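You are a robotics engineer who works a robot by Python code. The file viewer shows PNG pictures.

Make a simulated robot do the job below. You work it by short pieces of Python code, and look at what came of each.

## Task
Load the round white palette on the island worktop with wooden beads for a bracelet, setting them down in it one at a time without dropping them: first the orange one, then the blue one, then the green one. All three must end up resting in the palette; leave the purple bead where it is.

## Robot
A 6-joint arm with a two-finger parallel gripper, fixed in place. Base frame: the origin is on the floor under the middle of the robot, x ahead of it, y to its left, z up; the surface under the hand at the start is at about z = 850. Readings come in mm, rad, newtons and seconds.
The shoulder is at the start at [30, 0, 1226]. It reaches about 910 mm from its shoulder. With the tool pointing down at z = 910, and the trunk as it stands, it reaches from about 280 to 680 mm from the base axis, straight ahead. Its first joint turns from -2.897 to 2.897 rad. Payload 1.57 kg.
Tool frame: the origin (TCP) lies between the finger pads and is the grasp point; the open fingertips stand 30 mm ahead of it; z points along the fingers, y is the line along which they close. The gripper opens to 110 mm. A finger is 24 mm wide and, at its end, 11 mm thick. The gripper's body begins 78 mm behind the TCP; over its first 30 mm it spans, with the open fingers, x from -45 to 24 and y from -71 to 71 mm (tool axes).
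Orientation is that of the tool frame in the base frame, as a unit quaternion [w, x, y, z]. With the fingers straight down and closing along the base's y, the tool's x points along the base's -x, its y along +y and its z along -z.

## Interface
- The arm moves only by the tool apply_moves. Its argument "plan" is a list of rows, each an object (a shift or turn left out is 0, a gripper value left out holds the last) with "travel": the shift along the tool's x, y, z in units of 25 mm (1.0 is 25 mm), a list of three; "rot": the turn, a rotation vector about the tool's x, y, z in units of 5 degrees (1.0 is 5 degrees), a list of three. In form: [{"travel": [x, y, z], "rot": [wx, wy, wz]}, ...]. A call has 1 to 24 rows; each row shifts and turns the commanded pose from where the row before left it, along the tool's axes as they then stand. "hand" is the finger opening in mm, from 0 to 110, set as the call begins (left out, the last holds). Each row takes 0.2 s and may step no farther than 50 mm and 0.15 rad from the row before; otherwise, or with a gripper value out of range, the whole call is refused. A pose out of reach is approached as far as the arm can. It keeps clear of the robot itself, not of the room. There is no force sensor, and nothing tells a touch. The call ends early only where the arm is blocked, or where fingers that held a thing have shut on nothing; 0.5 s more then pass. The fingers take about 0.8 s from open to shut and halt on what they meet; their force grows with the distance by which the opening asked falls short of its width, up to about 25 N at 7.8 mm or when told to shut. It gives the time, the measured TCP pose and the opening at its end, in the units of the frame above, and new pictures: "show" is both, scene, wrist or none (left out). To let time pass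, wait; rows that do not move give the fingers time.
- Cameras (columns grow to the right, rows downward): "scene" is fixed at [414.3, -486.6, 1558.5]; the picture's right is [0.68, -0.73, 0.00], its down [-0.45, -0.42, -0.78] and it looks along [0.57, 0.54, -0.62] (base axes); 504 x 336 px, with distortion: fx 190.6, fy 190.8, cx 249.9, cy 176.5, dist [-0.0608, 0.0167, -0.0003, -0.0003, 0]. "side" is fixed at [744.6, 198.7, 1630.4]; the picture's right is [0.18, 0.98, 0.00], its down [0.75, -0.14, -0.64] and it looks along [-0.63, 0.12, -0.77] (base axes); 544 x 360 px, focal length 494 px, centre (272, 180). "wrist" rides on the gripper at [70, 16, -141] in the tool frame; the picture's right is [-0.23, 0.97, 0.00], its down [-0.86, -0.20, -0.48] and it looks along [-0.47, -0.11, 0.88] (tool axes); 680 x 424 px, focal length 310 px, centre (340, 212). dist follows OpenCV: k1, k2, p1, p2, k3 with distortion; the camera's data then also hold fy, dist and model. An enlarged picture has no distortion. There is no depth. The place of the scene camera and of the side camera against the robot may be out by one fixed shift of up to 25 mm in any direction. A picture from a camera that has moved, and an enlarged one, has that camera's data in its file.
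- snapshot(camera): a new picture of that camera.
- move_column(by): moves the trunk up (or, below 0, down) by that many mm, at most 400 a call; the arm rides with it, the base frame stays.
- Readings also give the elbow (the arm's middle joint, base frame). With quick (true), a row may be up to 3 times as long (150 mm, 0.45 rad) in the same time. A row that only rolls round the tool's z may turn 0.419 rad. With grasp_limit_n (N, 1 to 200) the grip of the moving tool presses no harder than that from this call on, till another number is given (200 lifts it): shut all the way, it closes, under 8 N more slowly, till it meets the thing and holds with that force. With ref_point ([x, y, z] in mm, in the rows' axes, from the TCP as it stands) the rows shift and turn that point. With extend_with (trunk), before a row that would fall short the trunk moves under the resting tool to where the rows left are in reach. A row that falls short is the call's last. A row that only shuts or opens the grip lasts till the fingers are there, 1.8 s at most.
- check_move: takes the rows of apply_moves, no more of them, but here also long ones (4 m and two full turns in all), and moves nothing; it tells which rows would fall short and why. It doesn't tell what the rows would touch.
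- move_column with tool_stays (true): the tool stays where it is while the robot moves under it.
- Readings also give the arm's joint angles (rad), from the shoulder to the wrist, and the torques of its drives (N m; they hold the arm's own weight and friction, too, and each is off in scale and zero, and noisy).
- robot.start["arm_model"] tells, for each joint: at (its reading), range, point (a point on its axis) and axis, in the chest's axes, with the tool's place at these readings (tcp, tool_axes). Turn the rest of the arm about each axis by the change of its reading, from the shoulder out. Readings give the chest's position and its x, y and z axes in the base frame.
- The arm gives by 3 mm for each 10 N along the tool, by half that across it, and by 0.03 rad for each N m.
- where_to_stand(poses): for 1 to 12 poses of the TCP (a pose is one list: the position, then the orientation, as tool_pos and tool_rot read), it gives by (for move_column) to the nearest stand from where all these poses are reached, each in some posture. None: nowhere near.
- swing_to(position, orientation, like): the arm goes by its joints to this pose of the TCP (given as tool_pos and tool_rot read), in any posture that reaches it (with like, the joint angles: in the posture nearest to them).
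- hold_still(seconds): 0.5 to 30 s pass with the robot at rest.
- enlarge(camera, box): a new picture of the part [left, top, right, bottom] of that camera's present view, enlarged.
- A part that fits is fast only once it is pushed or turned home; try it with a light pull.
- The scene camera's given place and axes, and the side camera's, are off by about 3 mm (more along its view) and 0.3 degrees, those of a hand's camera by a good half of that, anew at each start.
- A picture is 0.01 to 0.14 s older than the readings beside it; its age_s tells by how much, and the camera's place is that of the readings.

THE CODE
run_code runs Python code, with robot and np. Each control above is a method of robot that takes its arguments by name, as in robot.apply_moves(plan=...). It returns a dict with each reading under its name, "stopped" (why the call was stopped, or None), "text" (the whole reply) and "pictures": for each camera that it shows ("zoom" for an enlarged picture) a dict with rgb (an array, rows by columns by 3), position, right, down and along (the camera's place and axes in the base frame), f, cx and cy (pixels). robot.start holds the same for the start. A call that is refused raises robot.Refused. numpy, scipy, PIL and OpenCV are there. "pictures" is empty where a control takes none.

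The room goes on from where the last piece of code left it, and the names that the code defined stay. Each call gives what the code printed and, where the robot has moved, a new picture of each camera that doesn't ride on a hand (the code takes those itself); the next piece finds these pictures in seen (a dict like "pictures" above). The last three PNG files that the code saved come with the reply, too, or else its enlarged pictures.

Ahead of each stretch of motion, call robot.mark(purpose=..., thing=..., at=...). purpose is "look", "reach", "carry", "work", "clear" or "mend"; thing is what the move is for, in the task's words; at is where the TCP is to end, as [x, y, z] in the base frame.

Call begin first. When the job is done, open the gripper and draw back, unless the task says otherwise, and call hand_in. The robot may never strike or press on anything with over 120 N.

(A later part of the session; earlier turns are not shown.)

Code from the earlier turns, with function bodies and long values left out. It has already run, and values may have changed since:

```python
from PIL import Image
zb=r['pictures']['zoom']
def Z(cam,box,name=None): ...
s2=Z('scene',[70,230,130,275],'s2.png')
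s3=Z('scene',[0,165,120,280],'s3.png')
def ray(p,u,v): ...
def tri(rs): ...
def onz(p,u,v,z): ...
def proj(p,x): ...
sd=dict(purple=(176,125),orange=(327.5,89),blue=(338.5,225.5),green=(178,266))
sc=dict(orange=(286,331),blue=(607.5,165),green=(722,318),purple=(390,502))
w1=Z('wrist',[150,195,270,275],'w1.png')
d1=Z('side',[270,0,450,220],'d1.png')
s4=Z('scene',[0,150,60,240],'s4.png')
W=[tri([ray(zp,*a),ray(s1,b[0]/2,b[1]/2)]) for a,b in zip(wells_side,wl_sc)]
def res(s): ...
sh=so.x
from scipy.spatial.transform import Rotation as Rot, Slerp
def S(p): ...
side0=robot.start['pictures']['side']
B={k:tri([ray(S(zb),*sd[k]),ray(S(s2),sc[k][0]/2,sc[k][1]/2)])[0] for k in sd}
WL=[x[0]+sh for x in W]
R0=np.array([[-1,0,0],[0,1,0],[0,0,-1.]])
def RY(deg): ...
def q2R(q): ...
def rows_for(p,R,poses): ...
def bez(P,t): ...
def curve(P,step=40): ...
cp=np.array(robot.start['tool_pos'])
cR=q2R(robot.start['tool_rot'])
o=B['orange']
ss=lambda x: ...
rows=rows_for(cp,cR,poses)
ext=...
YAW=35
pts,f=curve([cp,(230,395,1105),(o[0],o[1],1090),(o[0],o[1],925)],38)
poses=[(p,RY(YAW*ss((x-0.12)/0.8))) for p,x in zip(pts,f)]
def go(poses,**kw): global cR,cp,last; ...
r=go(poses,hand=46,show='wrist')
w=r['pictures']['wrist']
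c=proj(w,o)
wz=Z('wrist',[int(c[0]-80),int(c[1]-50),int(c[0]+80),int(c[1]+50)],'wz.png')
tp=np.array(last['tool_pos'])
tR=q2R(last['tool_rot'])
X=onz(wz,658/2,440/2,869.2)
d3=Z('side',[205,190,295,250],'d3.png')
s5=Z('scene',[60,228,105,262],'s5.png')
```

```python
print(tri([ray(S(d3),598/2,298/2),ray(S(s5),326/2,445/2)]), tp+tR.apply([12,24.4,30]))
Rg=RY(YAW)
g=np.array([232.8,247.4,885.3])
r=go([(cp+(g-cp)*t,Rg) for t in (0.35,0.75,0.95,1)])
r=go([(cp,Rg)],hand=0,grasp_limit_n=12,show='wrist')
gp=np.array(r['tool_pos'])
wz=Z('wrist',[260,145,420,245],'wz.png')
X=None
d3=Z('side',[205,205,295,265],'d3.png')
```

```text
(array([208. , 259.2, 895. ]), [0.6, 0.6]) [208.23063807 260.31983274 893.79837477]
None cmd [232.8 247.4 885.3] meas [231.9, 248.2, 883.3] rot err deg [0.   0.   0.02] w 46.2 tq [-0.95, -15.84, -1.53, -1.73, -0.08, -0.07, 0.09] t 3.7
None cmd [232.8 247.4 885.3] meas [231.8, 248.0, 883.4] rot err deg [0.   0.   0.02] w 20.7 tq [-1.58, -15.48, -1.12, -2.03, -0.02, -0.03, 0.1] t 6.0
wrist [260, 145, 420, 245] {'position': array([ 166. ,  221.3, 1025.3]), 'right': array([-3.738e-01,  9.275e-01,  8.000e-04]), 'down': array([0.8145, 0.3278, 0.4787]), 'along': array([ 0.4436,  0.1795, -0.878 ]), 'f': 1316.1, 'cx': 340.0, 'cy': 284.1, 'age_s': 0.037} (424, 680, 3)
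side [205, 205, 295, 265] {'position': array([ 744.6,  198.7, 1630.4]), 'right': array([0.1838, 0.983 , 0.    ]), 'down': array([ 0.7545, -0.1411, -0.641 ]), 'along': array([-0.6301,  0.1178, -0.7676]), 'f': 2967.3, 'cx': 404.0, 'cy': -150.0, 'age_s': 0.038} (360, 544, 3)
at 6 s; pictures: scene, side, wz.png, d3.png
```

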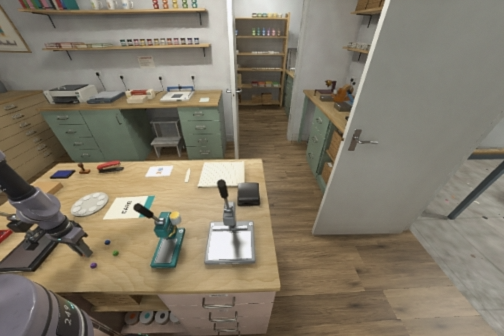

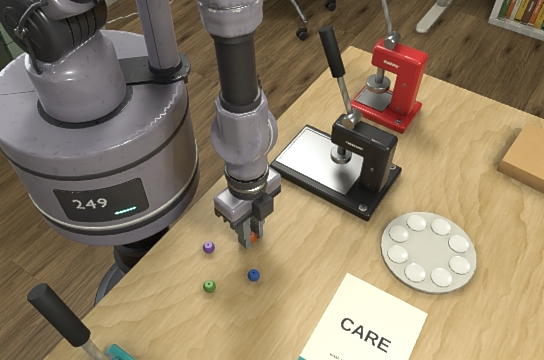

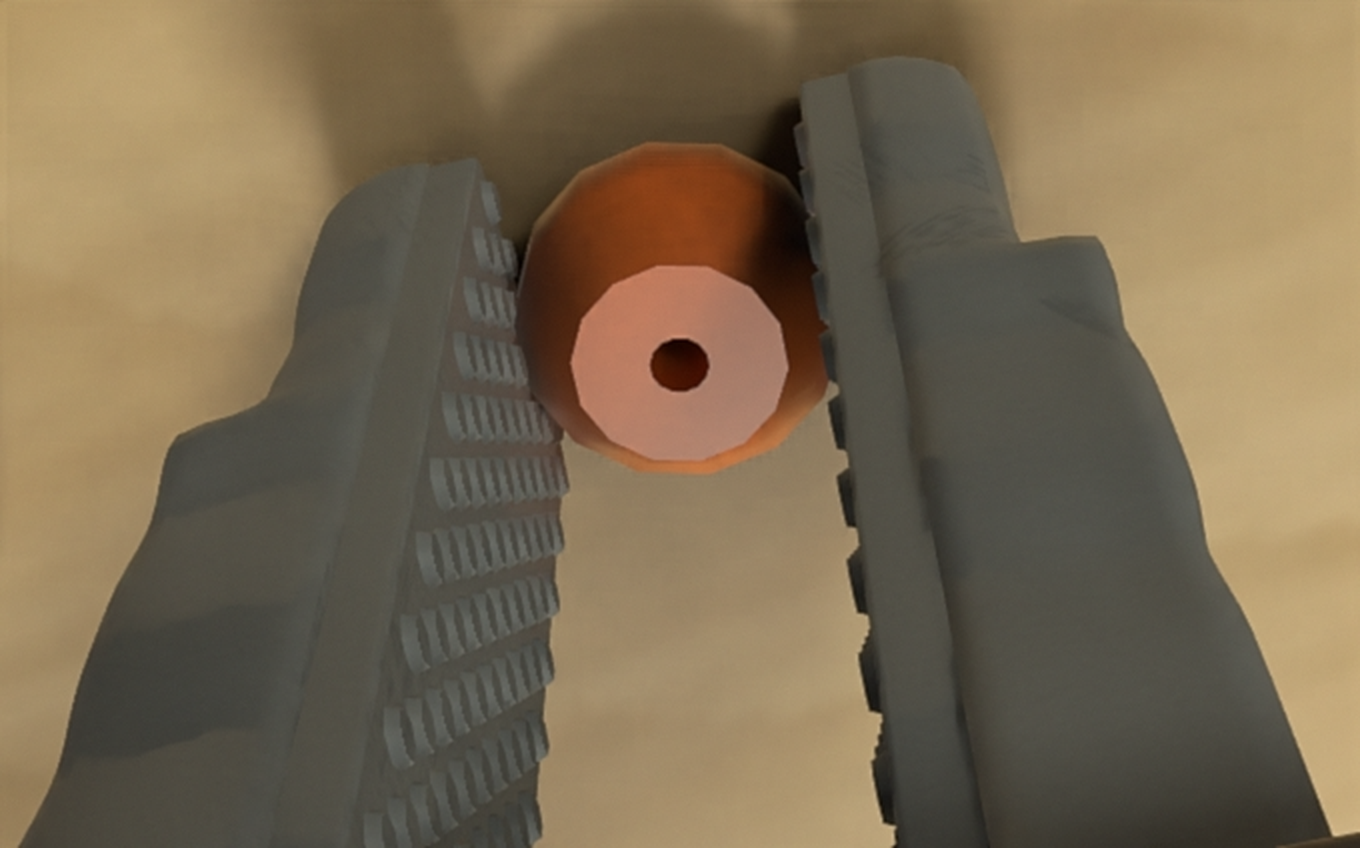

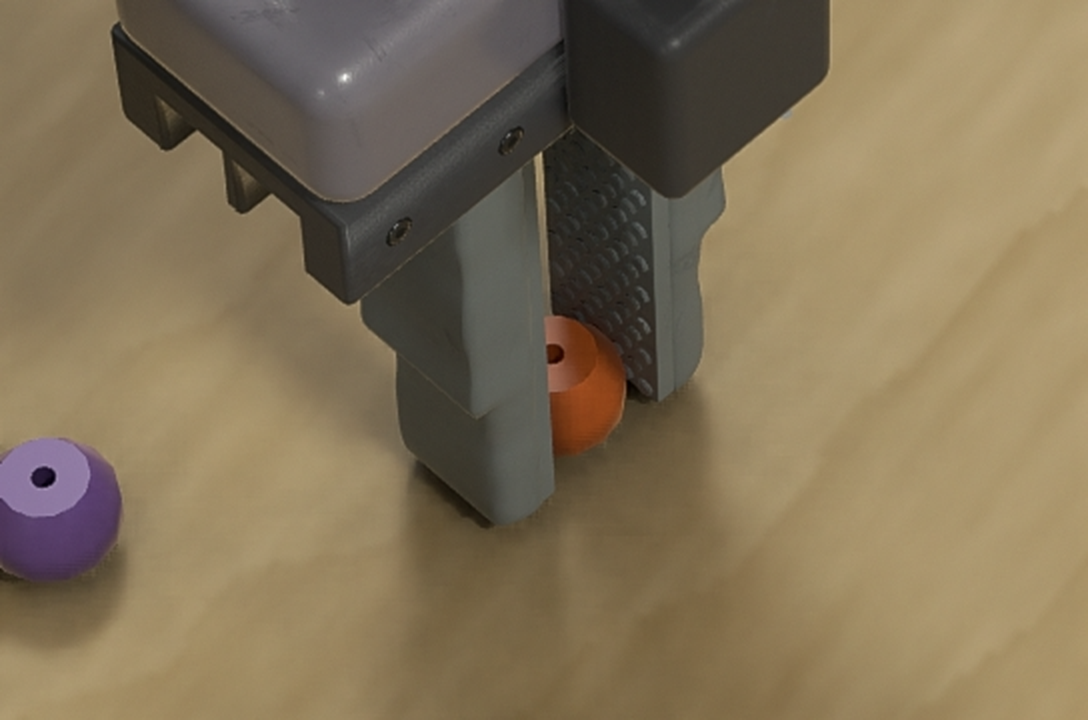

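```python
t=WL[4]
robot.mark(purpose='carry',thing='orange bead',at=[float(t[0]),float(t[1]),893])
pts,f=curve([cp,cp+[0,0,110],(t[0],t[1],1000),(t[0],t[1],915)],40)
r=go([(p,Rg) for p in pts],show='wrist')
w=r['pictures']['wrist'];Image.fromarray(w['rgb']).resize((1360,848),Image.LANCZOS).save('w.png')
wz=Z('wrist',[260,145,420,245],'wz.png')
d3=Z('side',[385,230,475,295],'d3.png')
for x in WL:print(proj(w,x)*2)
```

```text
None cmd [374.3 558.9 915. ] meas [373.7, 559.3, 913.2] rot err deg [0.   0.   0.02] w 20.7 tq [-1.32, -25.53, -1.07, -7.82, -0.01, -0.01, 0.09] t 9.0
wrist [260, 145, 420, 245] {'position': array([ 307.8,  533.5, 1055.8]), 'right': array([-3.748e-01,  9.271e-01,  2.000e-04]), 'down': array([0.8138, 0.3289, 0.4792]), 'along': array([ 0.4441,  0.1797, -0.8777]), 'f': 1316.1, 'cx': 340.0, 'cy': 284.1, 'age_s': 0.033} (424, 680, 3)
side [385, 230, 475, 295] {'position': array([ 744.6,  198.7, 1630.4]), 'right': array([0.1838, 0.983 , 0.    ]), 'down': array([ 0.7545, -0.1411, -0.641 ]), 'along': array([-0.6301,  0.1178, -0.7676]), 'f': 2739.0, 'cx': -603.1, 'cy': -276.9, 'age_s': 0.034} (360, 544, 3)
[850.65513221 -83.83687383]
[954.92918416  62.03180538]
[924.31626086 230.68572591]
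[810.86042703 329.18708184]
[675.72391139 331.07310506]
[570.80641778 233.42655161]
[557.28766893  66.66326377]
[670.32328374 -82.58952281]
at 9 s; pictures: scene, side, w.png, wz.png, d3.png
```

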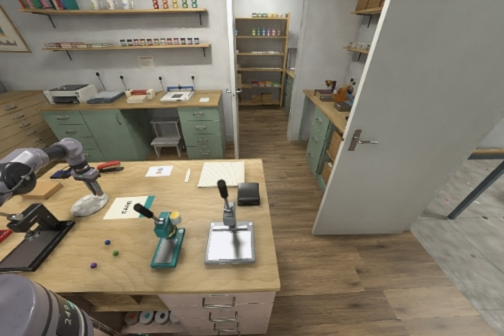

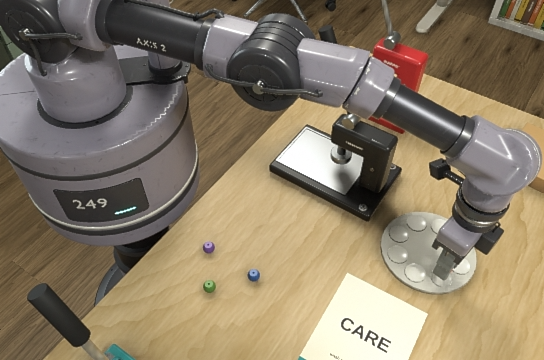

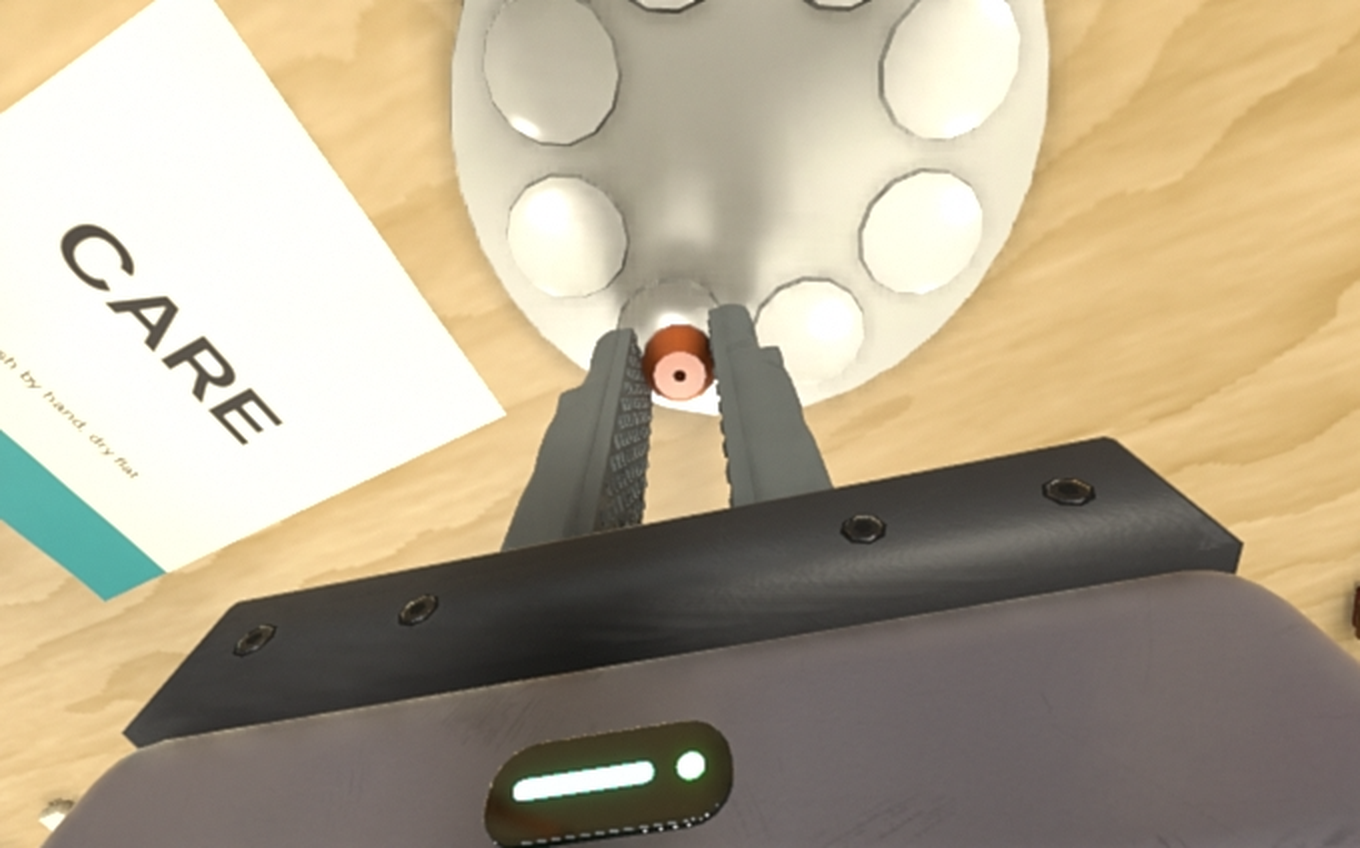

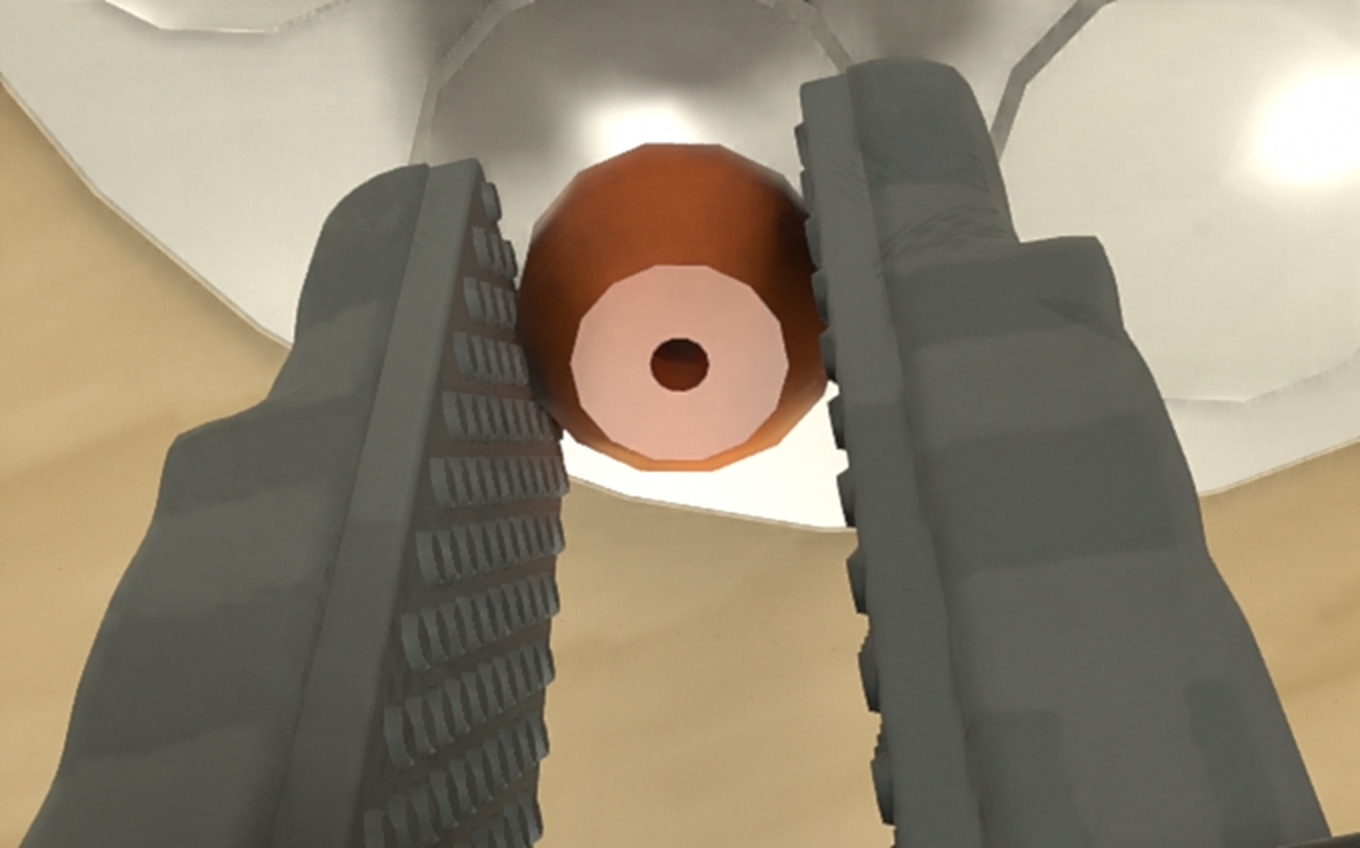

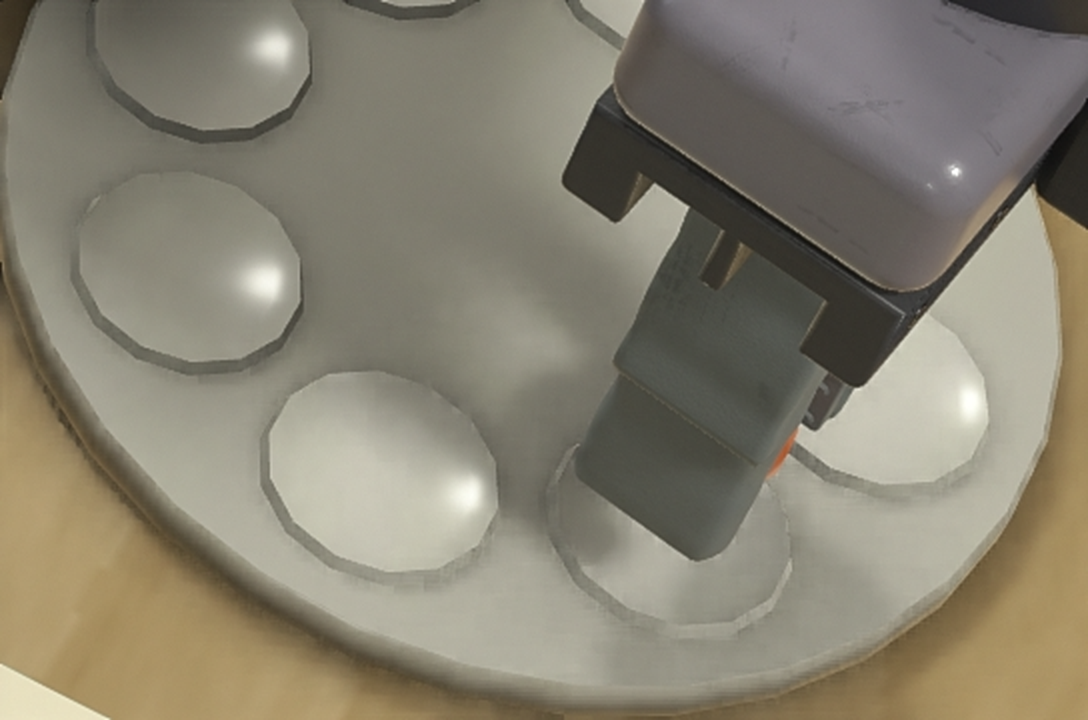

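```python
tp=np.array(last['tool_pos'])
bead=onz(wz,679/2,364/2,tp[2]-14.2);print('bead',bead)
ob={6:(551,66),5:(567,236),3:(811,331),2:(922,231),1:(952,61)}
ds=np.array([onz(w,u/2,v/2,861.3)-WL[k] for k,(u,v) in ob.items()]);print(ds.round(1))
well=WL[4]+ds[1:4].mean(0);d=well-bead;print('well',well,'delta',d)
assert np.linalg.norm(d[:2])<5
g=np.array([cp[0]+d[0]-0.8,cp[1]+d[1],893.2])
r=go([(cp+(g-cp)*t,Rg) for t in (0.35,0.68,0.86,0.95,1)])
wz=Z('wrist',[260,145,420,245],'wz.png')
d3=Z('side',[410,245,480,295],'d3.png')
s5=Z('scene',[80,186,120,212],'s5.png')
```

```text
bead [373.1 559.9 899. ]
[[ 0.5 -1.6 -0.1]
 [ 1.2 -0.9  0. ]
 [ 0.5  0.3  0.1]
 [ 0.3 -0.7  0.1]
 [ 0.1 -0.9  0. ]]
well [374.96666667 558.46666667 861.56666667] delta [  1.86666667  -1.43333333 -37.43333333]
None cmd [375.4 557.5 893.2] meas [374.5, 558.5, 893.8] rot err deg [ 0.03 -0.11  0.02] w 20.7 tq [-1.23, -23.84, -1.09, -7.67, 0.02, -0.11, 0.07] t 10.2
wrist [260, 145, 420, 245] {'position': array([ 309. ,  531.7, 1034.5]), 'right': array([-3.730e-01,  9.278e-01, -6.000e-04]), 'down': array([0.8141, 0.3275, 0.4795]), 'along': array([ 0.4451,  0.1784, -0.8775]), 'f': 1316.1, 'cx': 340.0, 'cy': 284.1, 'age_s': 0.031} (424, 680, 3)
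side [410, 245, 480, 295] {'position': array([ 744.6,  198.7, 1630.4]), 'right': array([0.1838, 0.983 , 0.    ]), 'down': array([ 0.7545, -0.1411, -0.641 ]), 'along': array([-0.6301,  0.1178, -0.7676]), 'f': 3560.7, 'cx': -973.6, 'cy': -468.0, 'age_s': 0.032} (360, 544, 3)
scene [80, 186, 120, 212] {'position': array([ 414.3, -486.6, 1558.5]), 'right': array([ 0.6842, -0.7293,  0.    ]), 'down': array([-0.4526, -0.4246, -0.7842]), 'along': array([ 0.5719,  0.5365, -0.6206]), 'f': 2191.8, 'cx': 2036.6, 'cy': -103.3, 'age_s': 0.019} (332, 504, 3)
at 10 s; pictures: scene, side, wz.png, d3.png, s5.png
```

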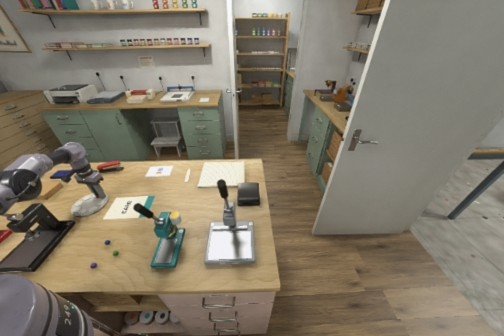

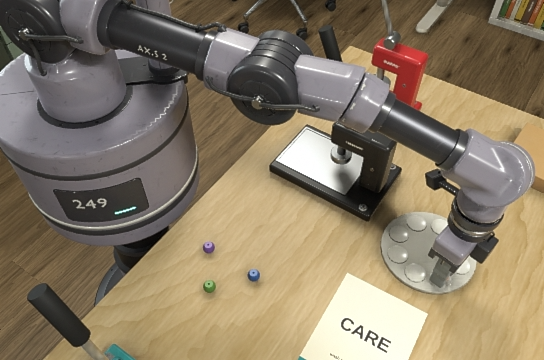

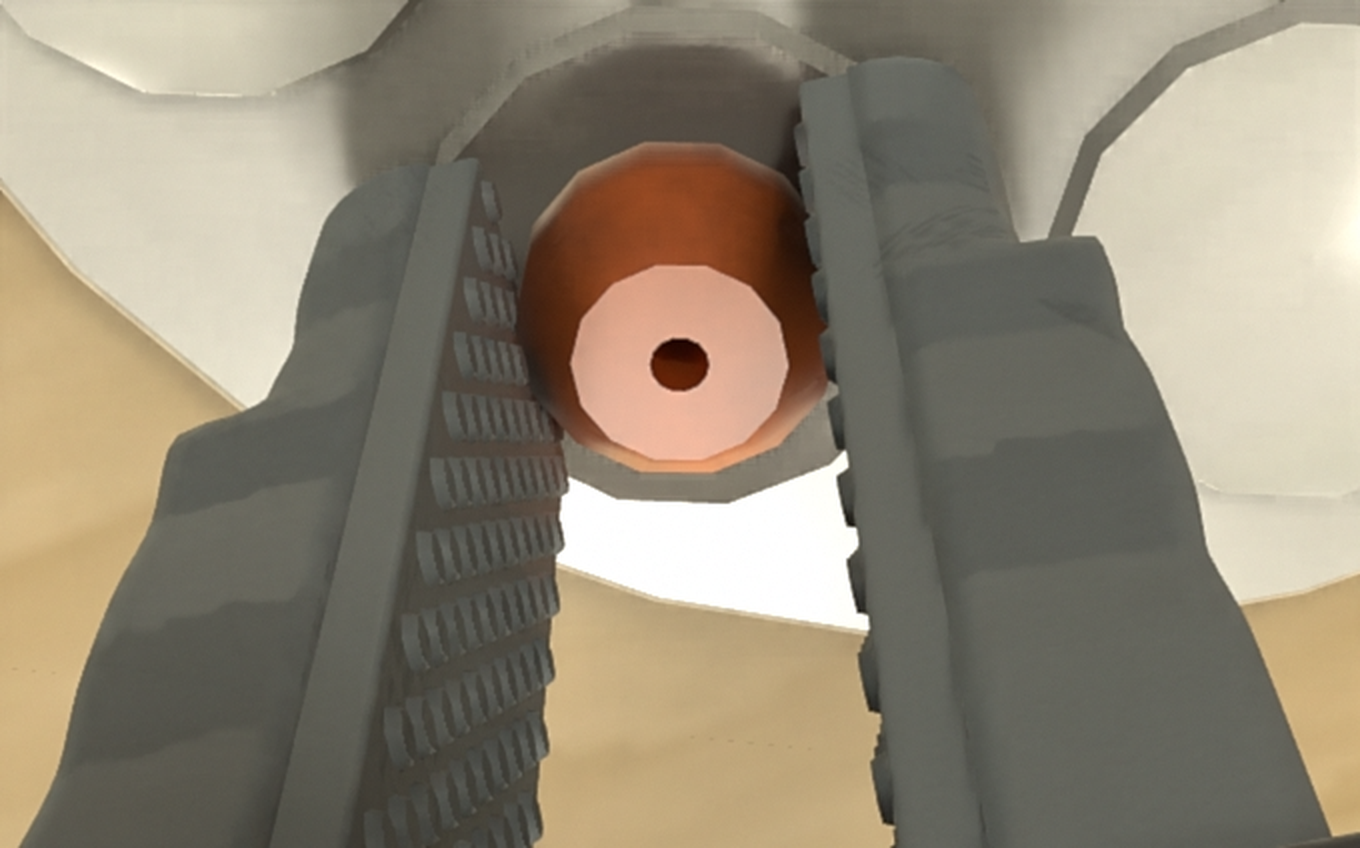

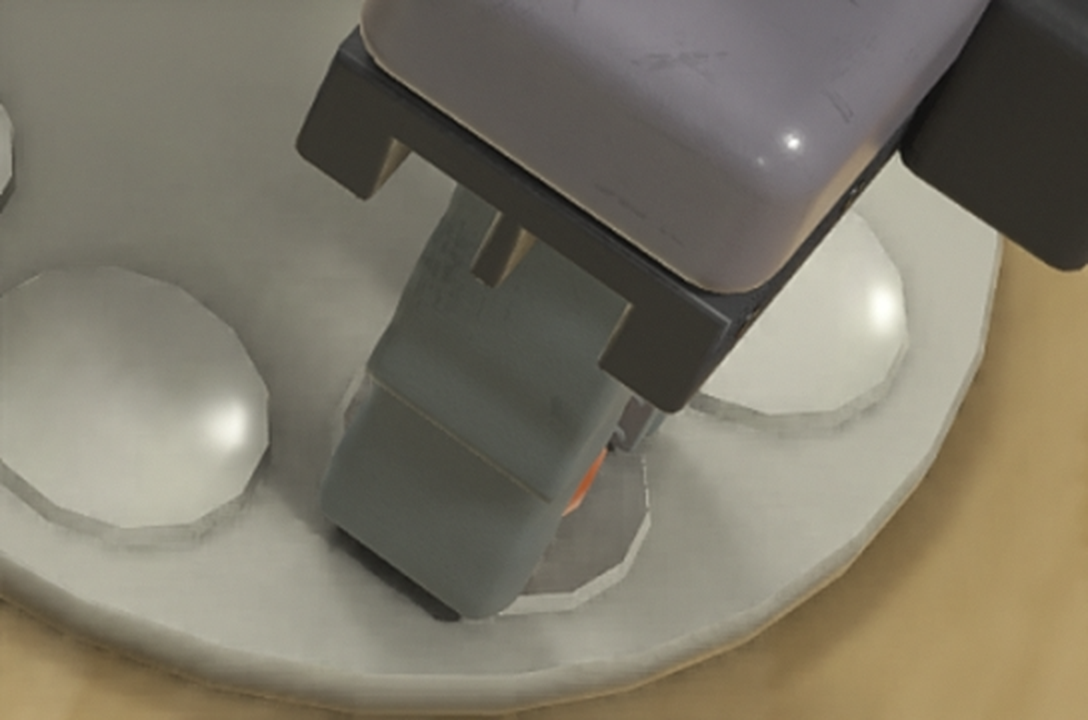

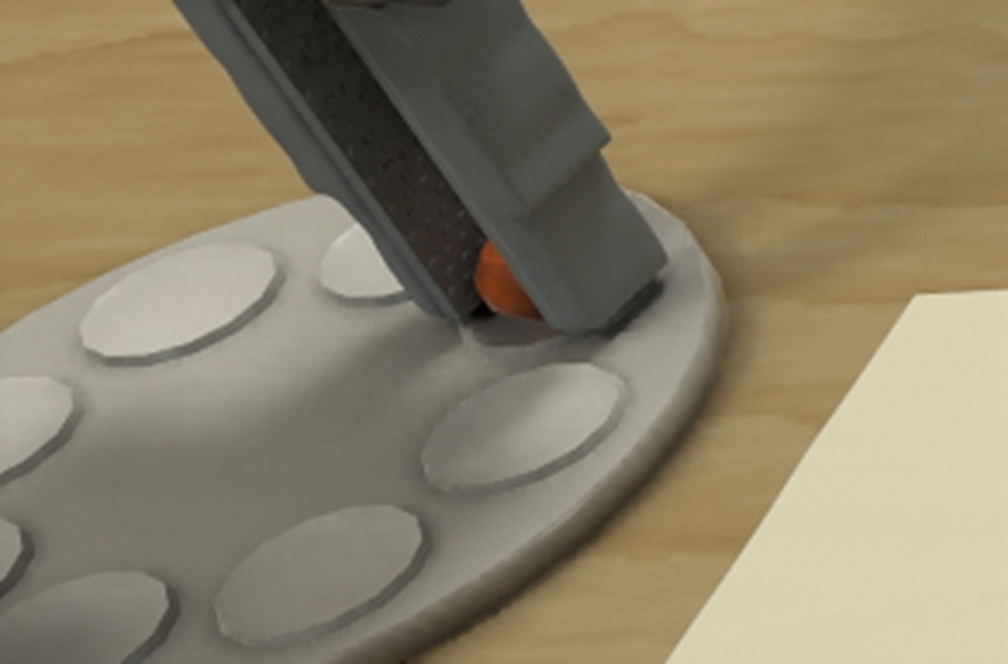

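```python
place_off=cp-WL[4];print(place_off)
robot.mark(purpose='clear',thing='orange bead',at=[float(cp[0]),float(cp[1]),float(cp[2])])
r=go([(cp,Rg)],hand=42)
wz=Z('wrist',[260,145,420,245],'wrel.png')
b=B['blue']+[0.6,0.2,0]
robot.mark(purpose='reach',thing='blue bead',at=[float(b[0]),float(b[1]),885])
pts,f=curve([cp,cp+[0,0,45],cp+[0,0,100],(b[0],b[1],1010),(b[0],b[1],920)],40)
print(np.round(pts))
r=go([(p,Rg) for p in pts],show='wrist')
wz=Z('wrist',[260,115,420,215],'wz.png')
d3=Z('side',[370,195,490,305],'d3.png')
```

```text
[ 1.06666667 -1.43333333 31.71092756]
None cmd [375.4 557.5 893.2] meas [375.5, 559.0, 891.9] rot err deg [0.   0.   0.02] w 41.6 tq [-1.54, -25.1, -1.08, -7.43, 0.04, -0.02, 0.06] t 11.0
wrist [260, 145, 420, 245] {'position': array([ 309.7,  532. , 1033.8]), 'right': array([-3.729e-01,  9.278e-01,  8.000e-04]), 'down': array([0.8147, 0.327 , 0.4788]), 'along': array([ 0.444 ,  0.1792, -0.8779]), 'f': 1316.1, 'cx': 340.0, 'cy': 284.1, 'age_s': 0.03} (424, 680, 3)
[[375. 557. 906.]
 [374. 549. 930.]
 [368. 519. 954.]
 [360. 483. 967.]
 [353. 446. 975.]
 [345. 408. 978.]
 [337. 370. 979.]
 [329. 332. 975.]
 [322. 294. 968.]
 [315. 260. 952.]
 [311. 243. 933.]
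 [311. 240. 920.]]
None cmd [310.6 240.3 920. ] meas [312.3, 240.9, 918.4] rot err deg [0.   0.   0.02] w 41.6 tq [-1.38, -16.05, -1.24, -3.37, -0.09, -0.14, 0.12] t 13.9
wrist [260, 115, 420, 215] {'position': array([ 245.7,  213.7, 1060.6]), 'right': array([-3.720e-01,  9.283e-01,  7.000e-04]), 'down': array([0.8155, 0.3264, 0.478 ]), 'along': array([ 0.4435,  0.1783, -0.8784]), 'f': 1316.1, 'cx': 340.0, 'cy': 411.3, 'age_s': 0.043} (424, 680, 3)
side [370, 195, 490, 305] {'position': array([ 744.6,  198.7, 1630.4]), 'right': array([0.1838, 0.983 , 0.    ]), 'down': array([ 0.7545, -0.1411, -0.641 ]), 'along': array([-0.6301,  0.1178, -0.7676]), 'f': 1618.5, 'cx': -245.1, 'cy': -49.1, 'age_s': 0.044} (360, 544, 3)
at 14 s; pictures: scene, side, wrel.png, wz.png, d3.png
```

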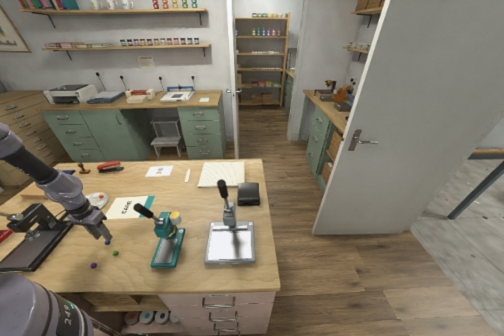

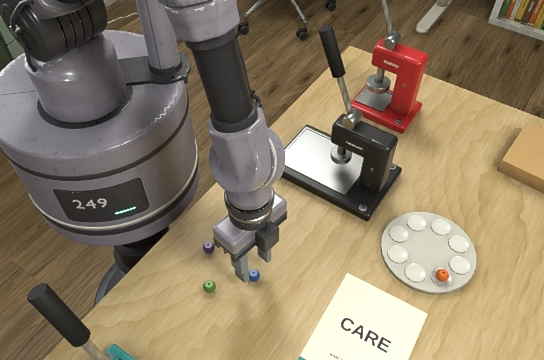

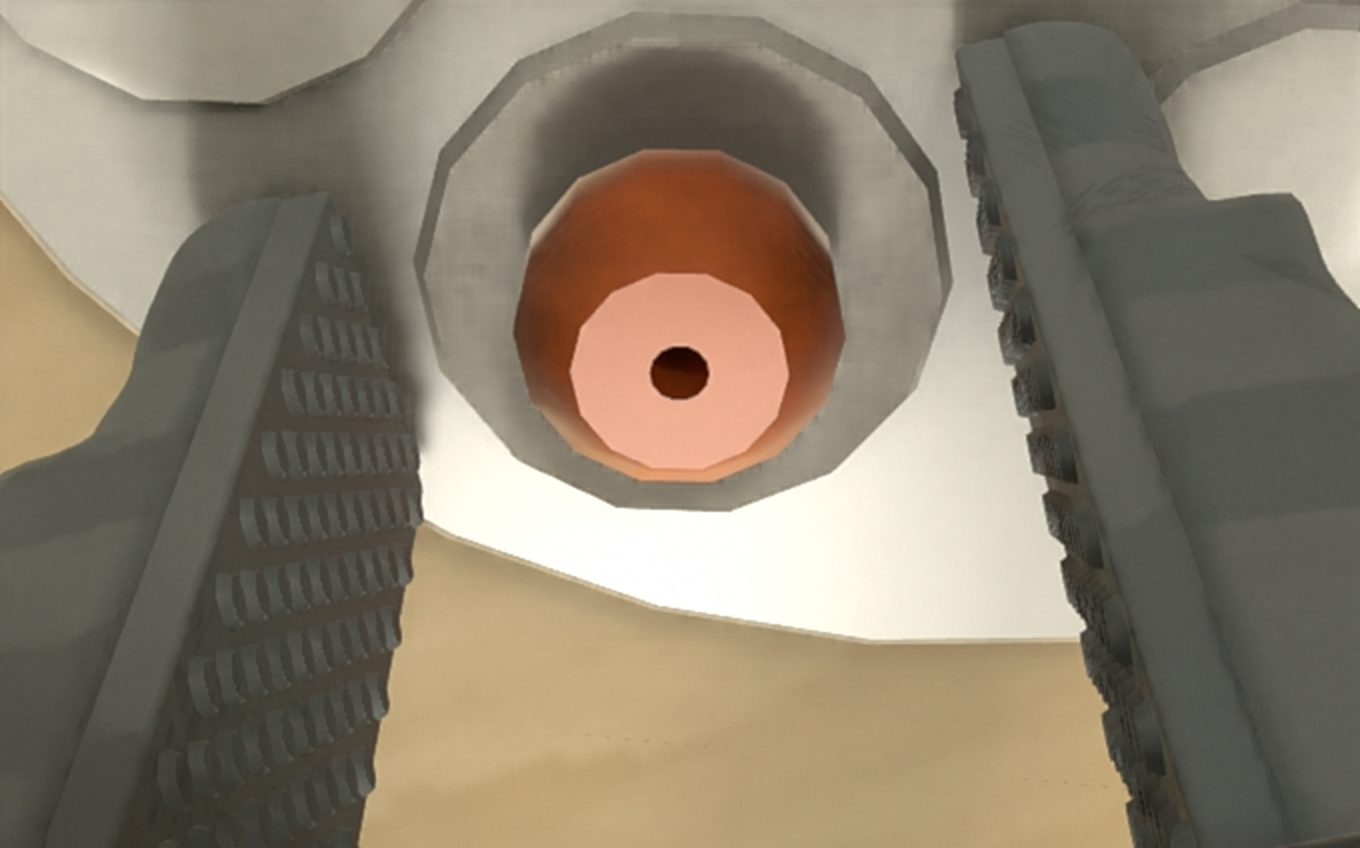

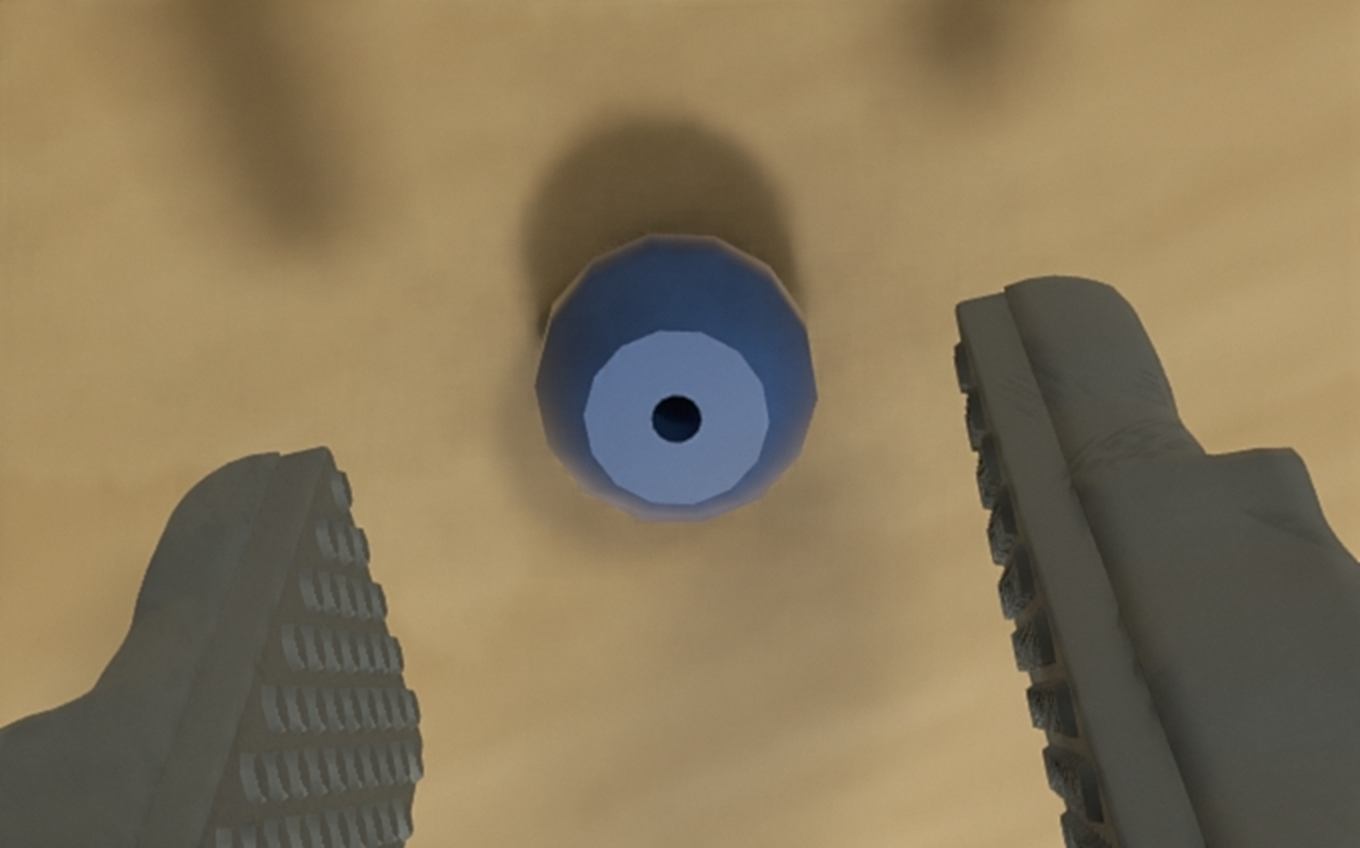

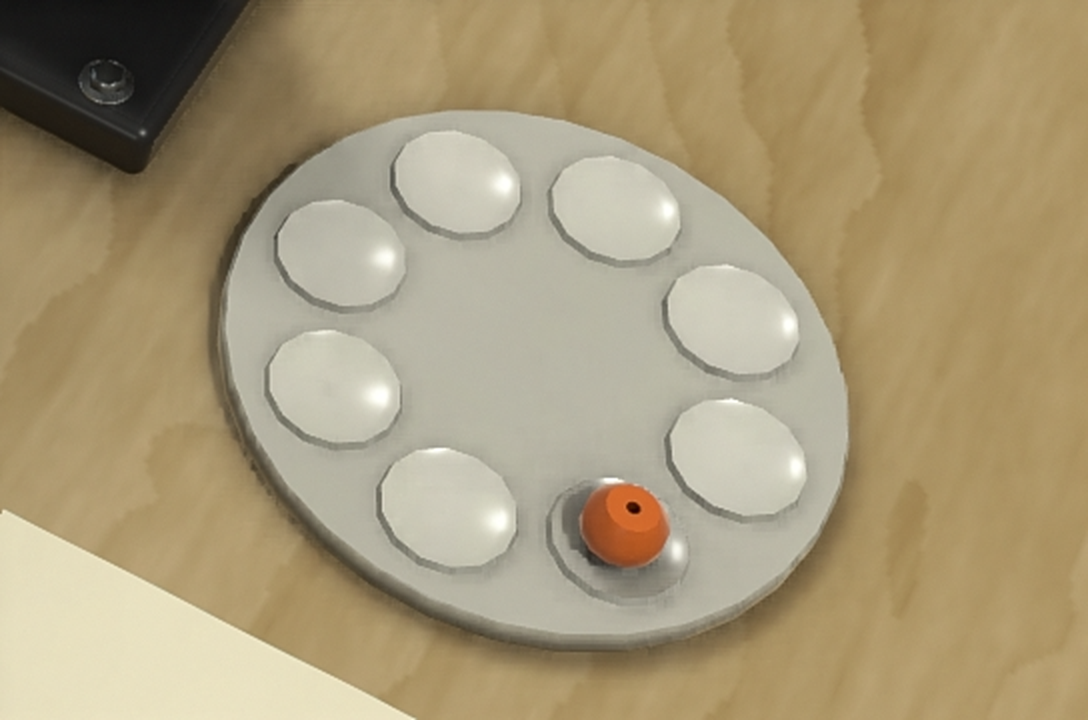

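```python
def grasp(wz,u,v):
    X=onz(wz,u/2,v/2,869.2);d=(X-wz['position'])[:2]-[65.3,26.4];print('bead',X,'delta',d)
    assert np.linalg.norm(d)<5
    g=np.array([cp[0]+d[0],cp[1]+d[1],885.3]);c0=cp.copy()
    go([(c0+(g-c0)*t,Rg) for t in (0.35,0.75,0.95,1)])
    r=go([(cp,Rg)],hand=0,grasp_limit_n=12)
    Z('wrist',[260,145,420,245],'wg.png')
    assert 18<r['width']<24
def carry(name,k):
    t=WL[k]+[0.8,-1.0,0]
    robot.mark(purpose='carry',thing=name,at=[float(t[0]),float(t[1]),893])
    pts,f=curve([cp,cp+[0,0,100],(t[0],t[1],1000),(t[0],t[1],915)],40)
    r=go([(p,Rg) for p in pts],show='wrist')
    w=r['pictures']['wrist'];Image.fromarray(w['rgb']).resize((1360,848),Image.LANCZOS).save('w.png')
    return w
grasp(wz,676,419)
w=carry('blue bead',5)
wz=Z('wrist',[260,125,420,225],'wz.png')
```

```text
bead [309.9 239.2 869.2] delta [-1.1 -0.9]
None cmd [309.5 239.4 885.3] meas [310.7, 240.4, 884.0] rot err deg [0.   0.   0.02] w 41.6 tq [-1.39, -16.47, -1.14, -3.19, 0.04, -0.11, 0.17] t 15.0
None cmd [309.5 239.4 885.3] meas [310.7, 240.3, 883.9] rot err deg [0.   0.   0.02] w 20.9 tq [-1.5, -16.82, -1.39, -2.75, 0.02, -0.02, 0.16] t 16.9
wrist [260, 145, 420, 245] {'position': array([ 244.7,  212.9, 1027.7]), 'right': array([-0.3724,  0.9281,  0.001 ]), 'down': array([0.8151, 0.3266, 0.4784]), 'along': array([ 0.4436,  0.179 , -0.8782]), 'f': 1316.1, 'cx': 340.0, 'cy': 284.1, 'age_s': 0.023} (424, 680, 3)
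None cmd [358.  516.5 915. ] meas [359.2, 517.1, 914.7] rot err deg [0.   0.   0.02] w 20.9 tq [-1.05, -24.41, -0.98, -7.0, 0.07, 0.01, 0.13] t 19.5
wrist [260, 125, 420, 225] {'position': array([ 291.6,  490.9, 1056.9]), 'right': array([-0.3717,  0.9283, -0.0011]), 'down': array([0.8145, 0.3267, 0.4794]), 'along': array([ 0.4454,  0.1774, -0.8776]), 'f': 1316.1, 'cx': 340.0, 'cy': 368.9, 'age_s': 0.053} (424, 680, 3)
at 20 s; pictures: scene, side, wg.png, w.png, wz.png
```

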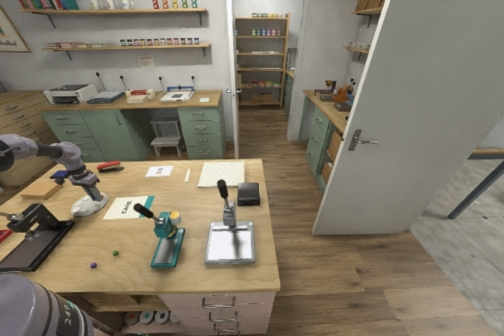

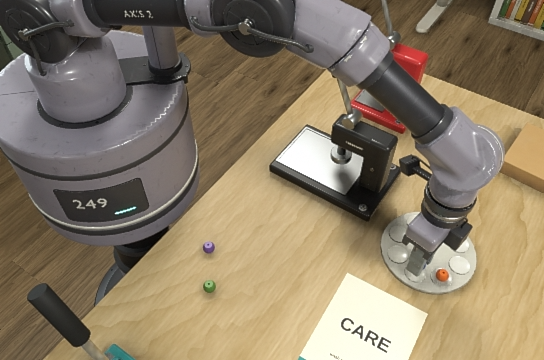

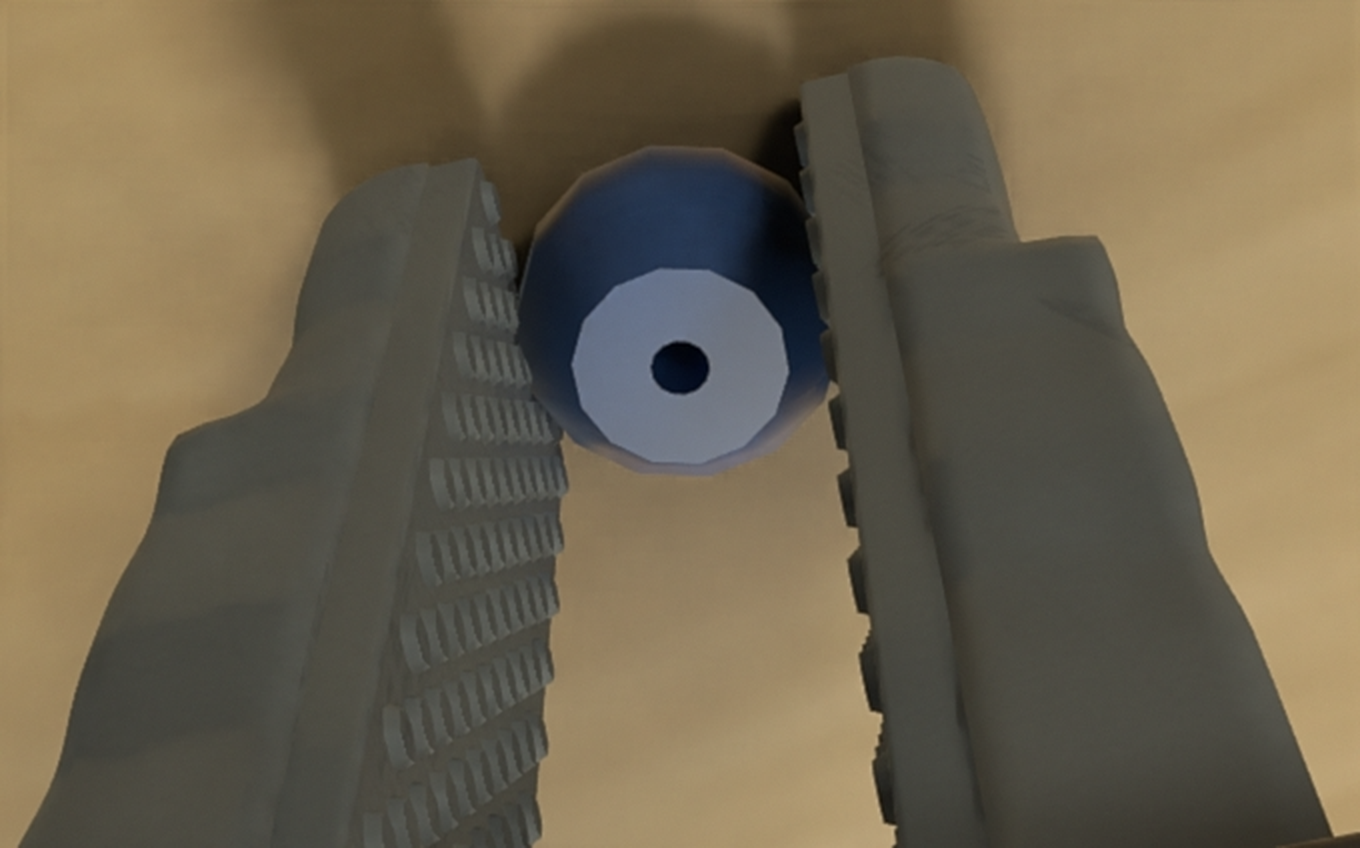

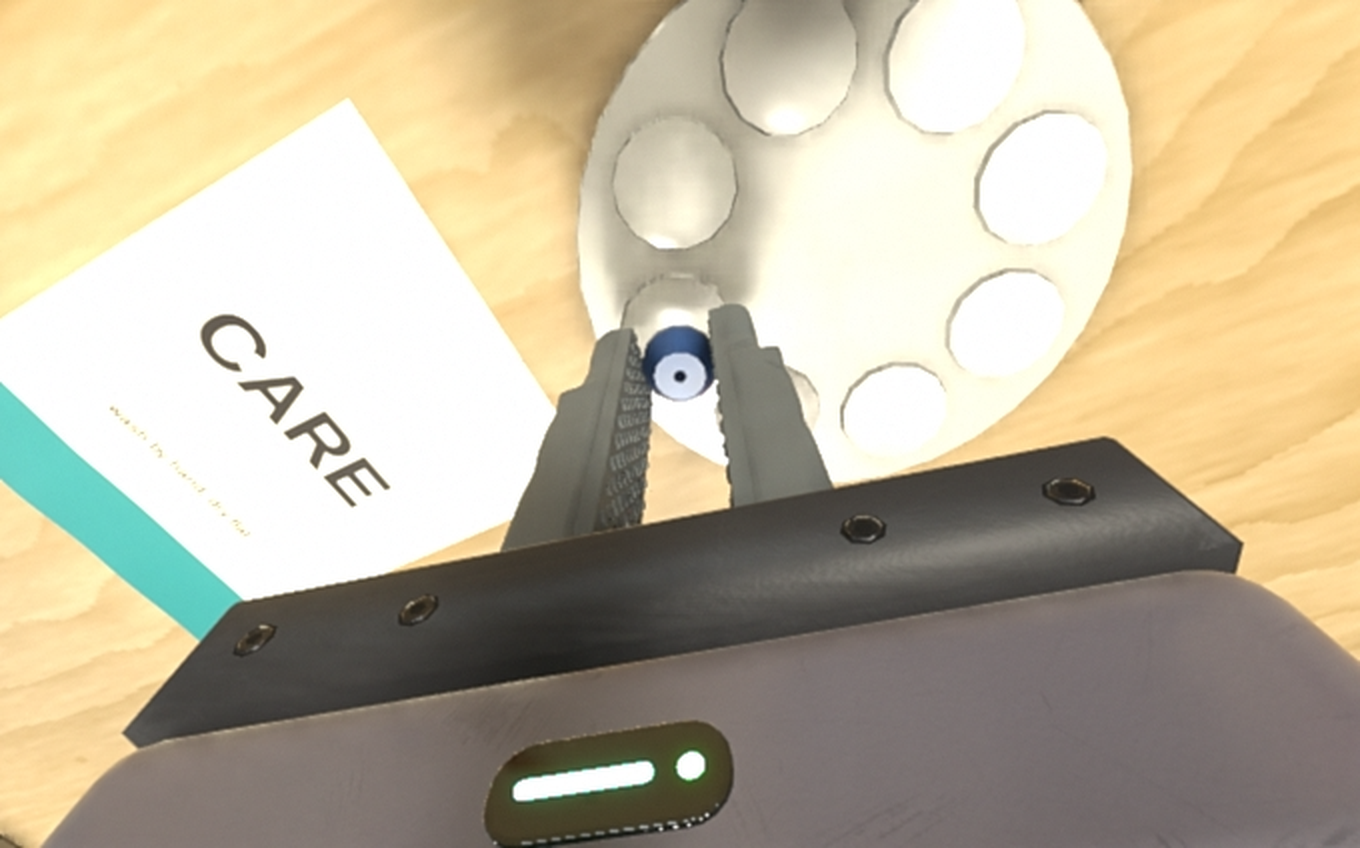

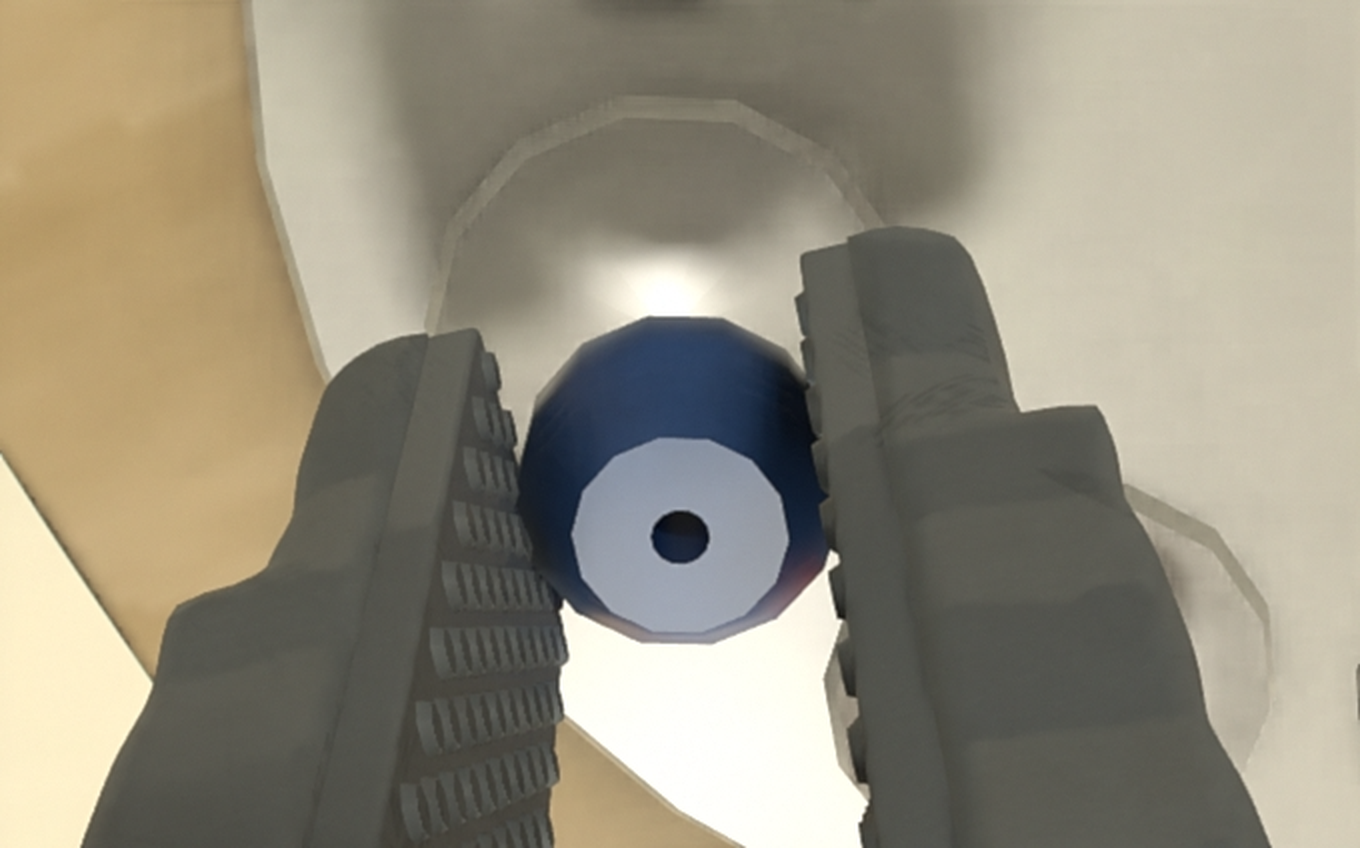

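```python
def lower(w,k,ob):
    ds=np.array([onz(w,u/2,v/2,861.3)-WL[j] for j,(u,v) in ob.items()]);print(ds.round(1))
    d=(WL[k]+ds.mean(0)-w['position'])[:2]-[65.4,26.5];print('delta',d)
    assert np.linalg.norm(d)<4
    c0=cp.copy();g=np.array([cp[0]+0.6*d[0]-0.4,cp[1]+0.6*d[1],893.2])
    go([(c0+(g-c0)*t,Rg) for t in (0.35,0.68,0.86,0.95,1)])
    Z('wrist',[260,145,420,245],'wz.png')
lower(w,5,{6:(676,184),3:(894,409),2:(1006,323)})
s5=Z('scene',[80,186,120,212],'s5.png')
```

```text
[[-0.1 -1.8 -0.1]
 [-0.1 -1.5  0.1]
 [-0.3 -1.3  0.1]]
delta [ 0.03333333 -1.43333333]
None cmd [357.6 515.6 893.2] meas [358.5, 515.6, 894.3] rot err deg [0.   0.   0.02] w 20.9 tq [-0.91, -22.37, -1.28, -6.79, -0.03, -0.05, 0.08] t 20.7
wrist [260, 145, 420, 245] {'position': array([ 292.2,  489.7, 1036. ]), 'right': array([-0.3723,  0.9281,  0.0013]), 'down': array([0.8152, 0.3264, 0.4784]), 'along': array([ 0.4436,  0.1791, -0.8782]), 'f': 1316.1, 'cx': 340.0, 'cy': 284.1, 'age_s': 0.051} (424, 680, 3)
scene [80, 186, 120, 212] {'position': array([ 414.3, -486.6, 1558.5]), 'right': array([ 0.6842, -0.7293,  0.    ]), 'down': array([-0.4526, -0.4246, -0.7842]), 'along': array([ 0.5719,  0.5365, -0.6206]), 'f': 2191.8, 'cx': 2036.6, 'cy': -103.3, 'age_s': 0.039} (332, 504, 3)
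at 21 s; pictures: scene, side, wz.png, s5.png
```

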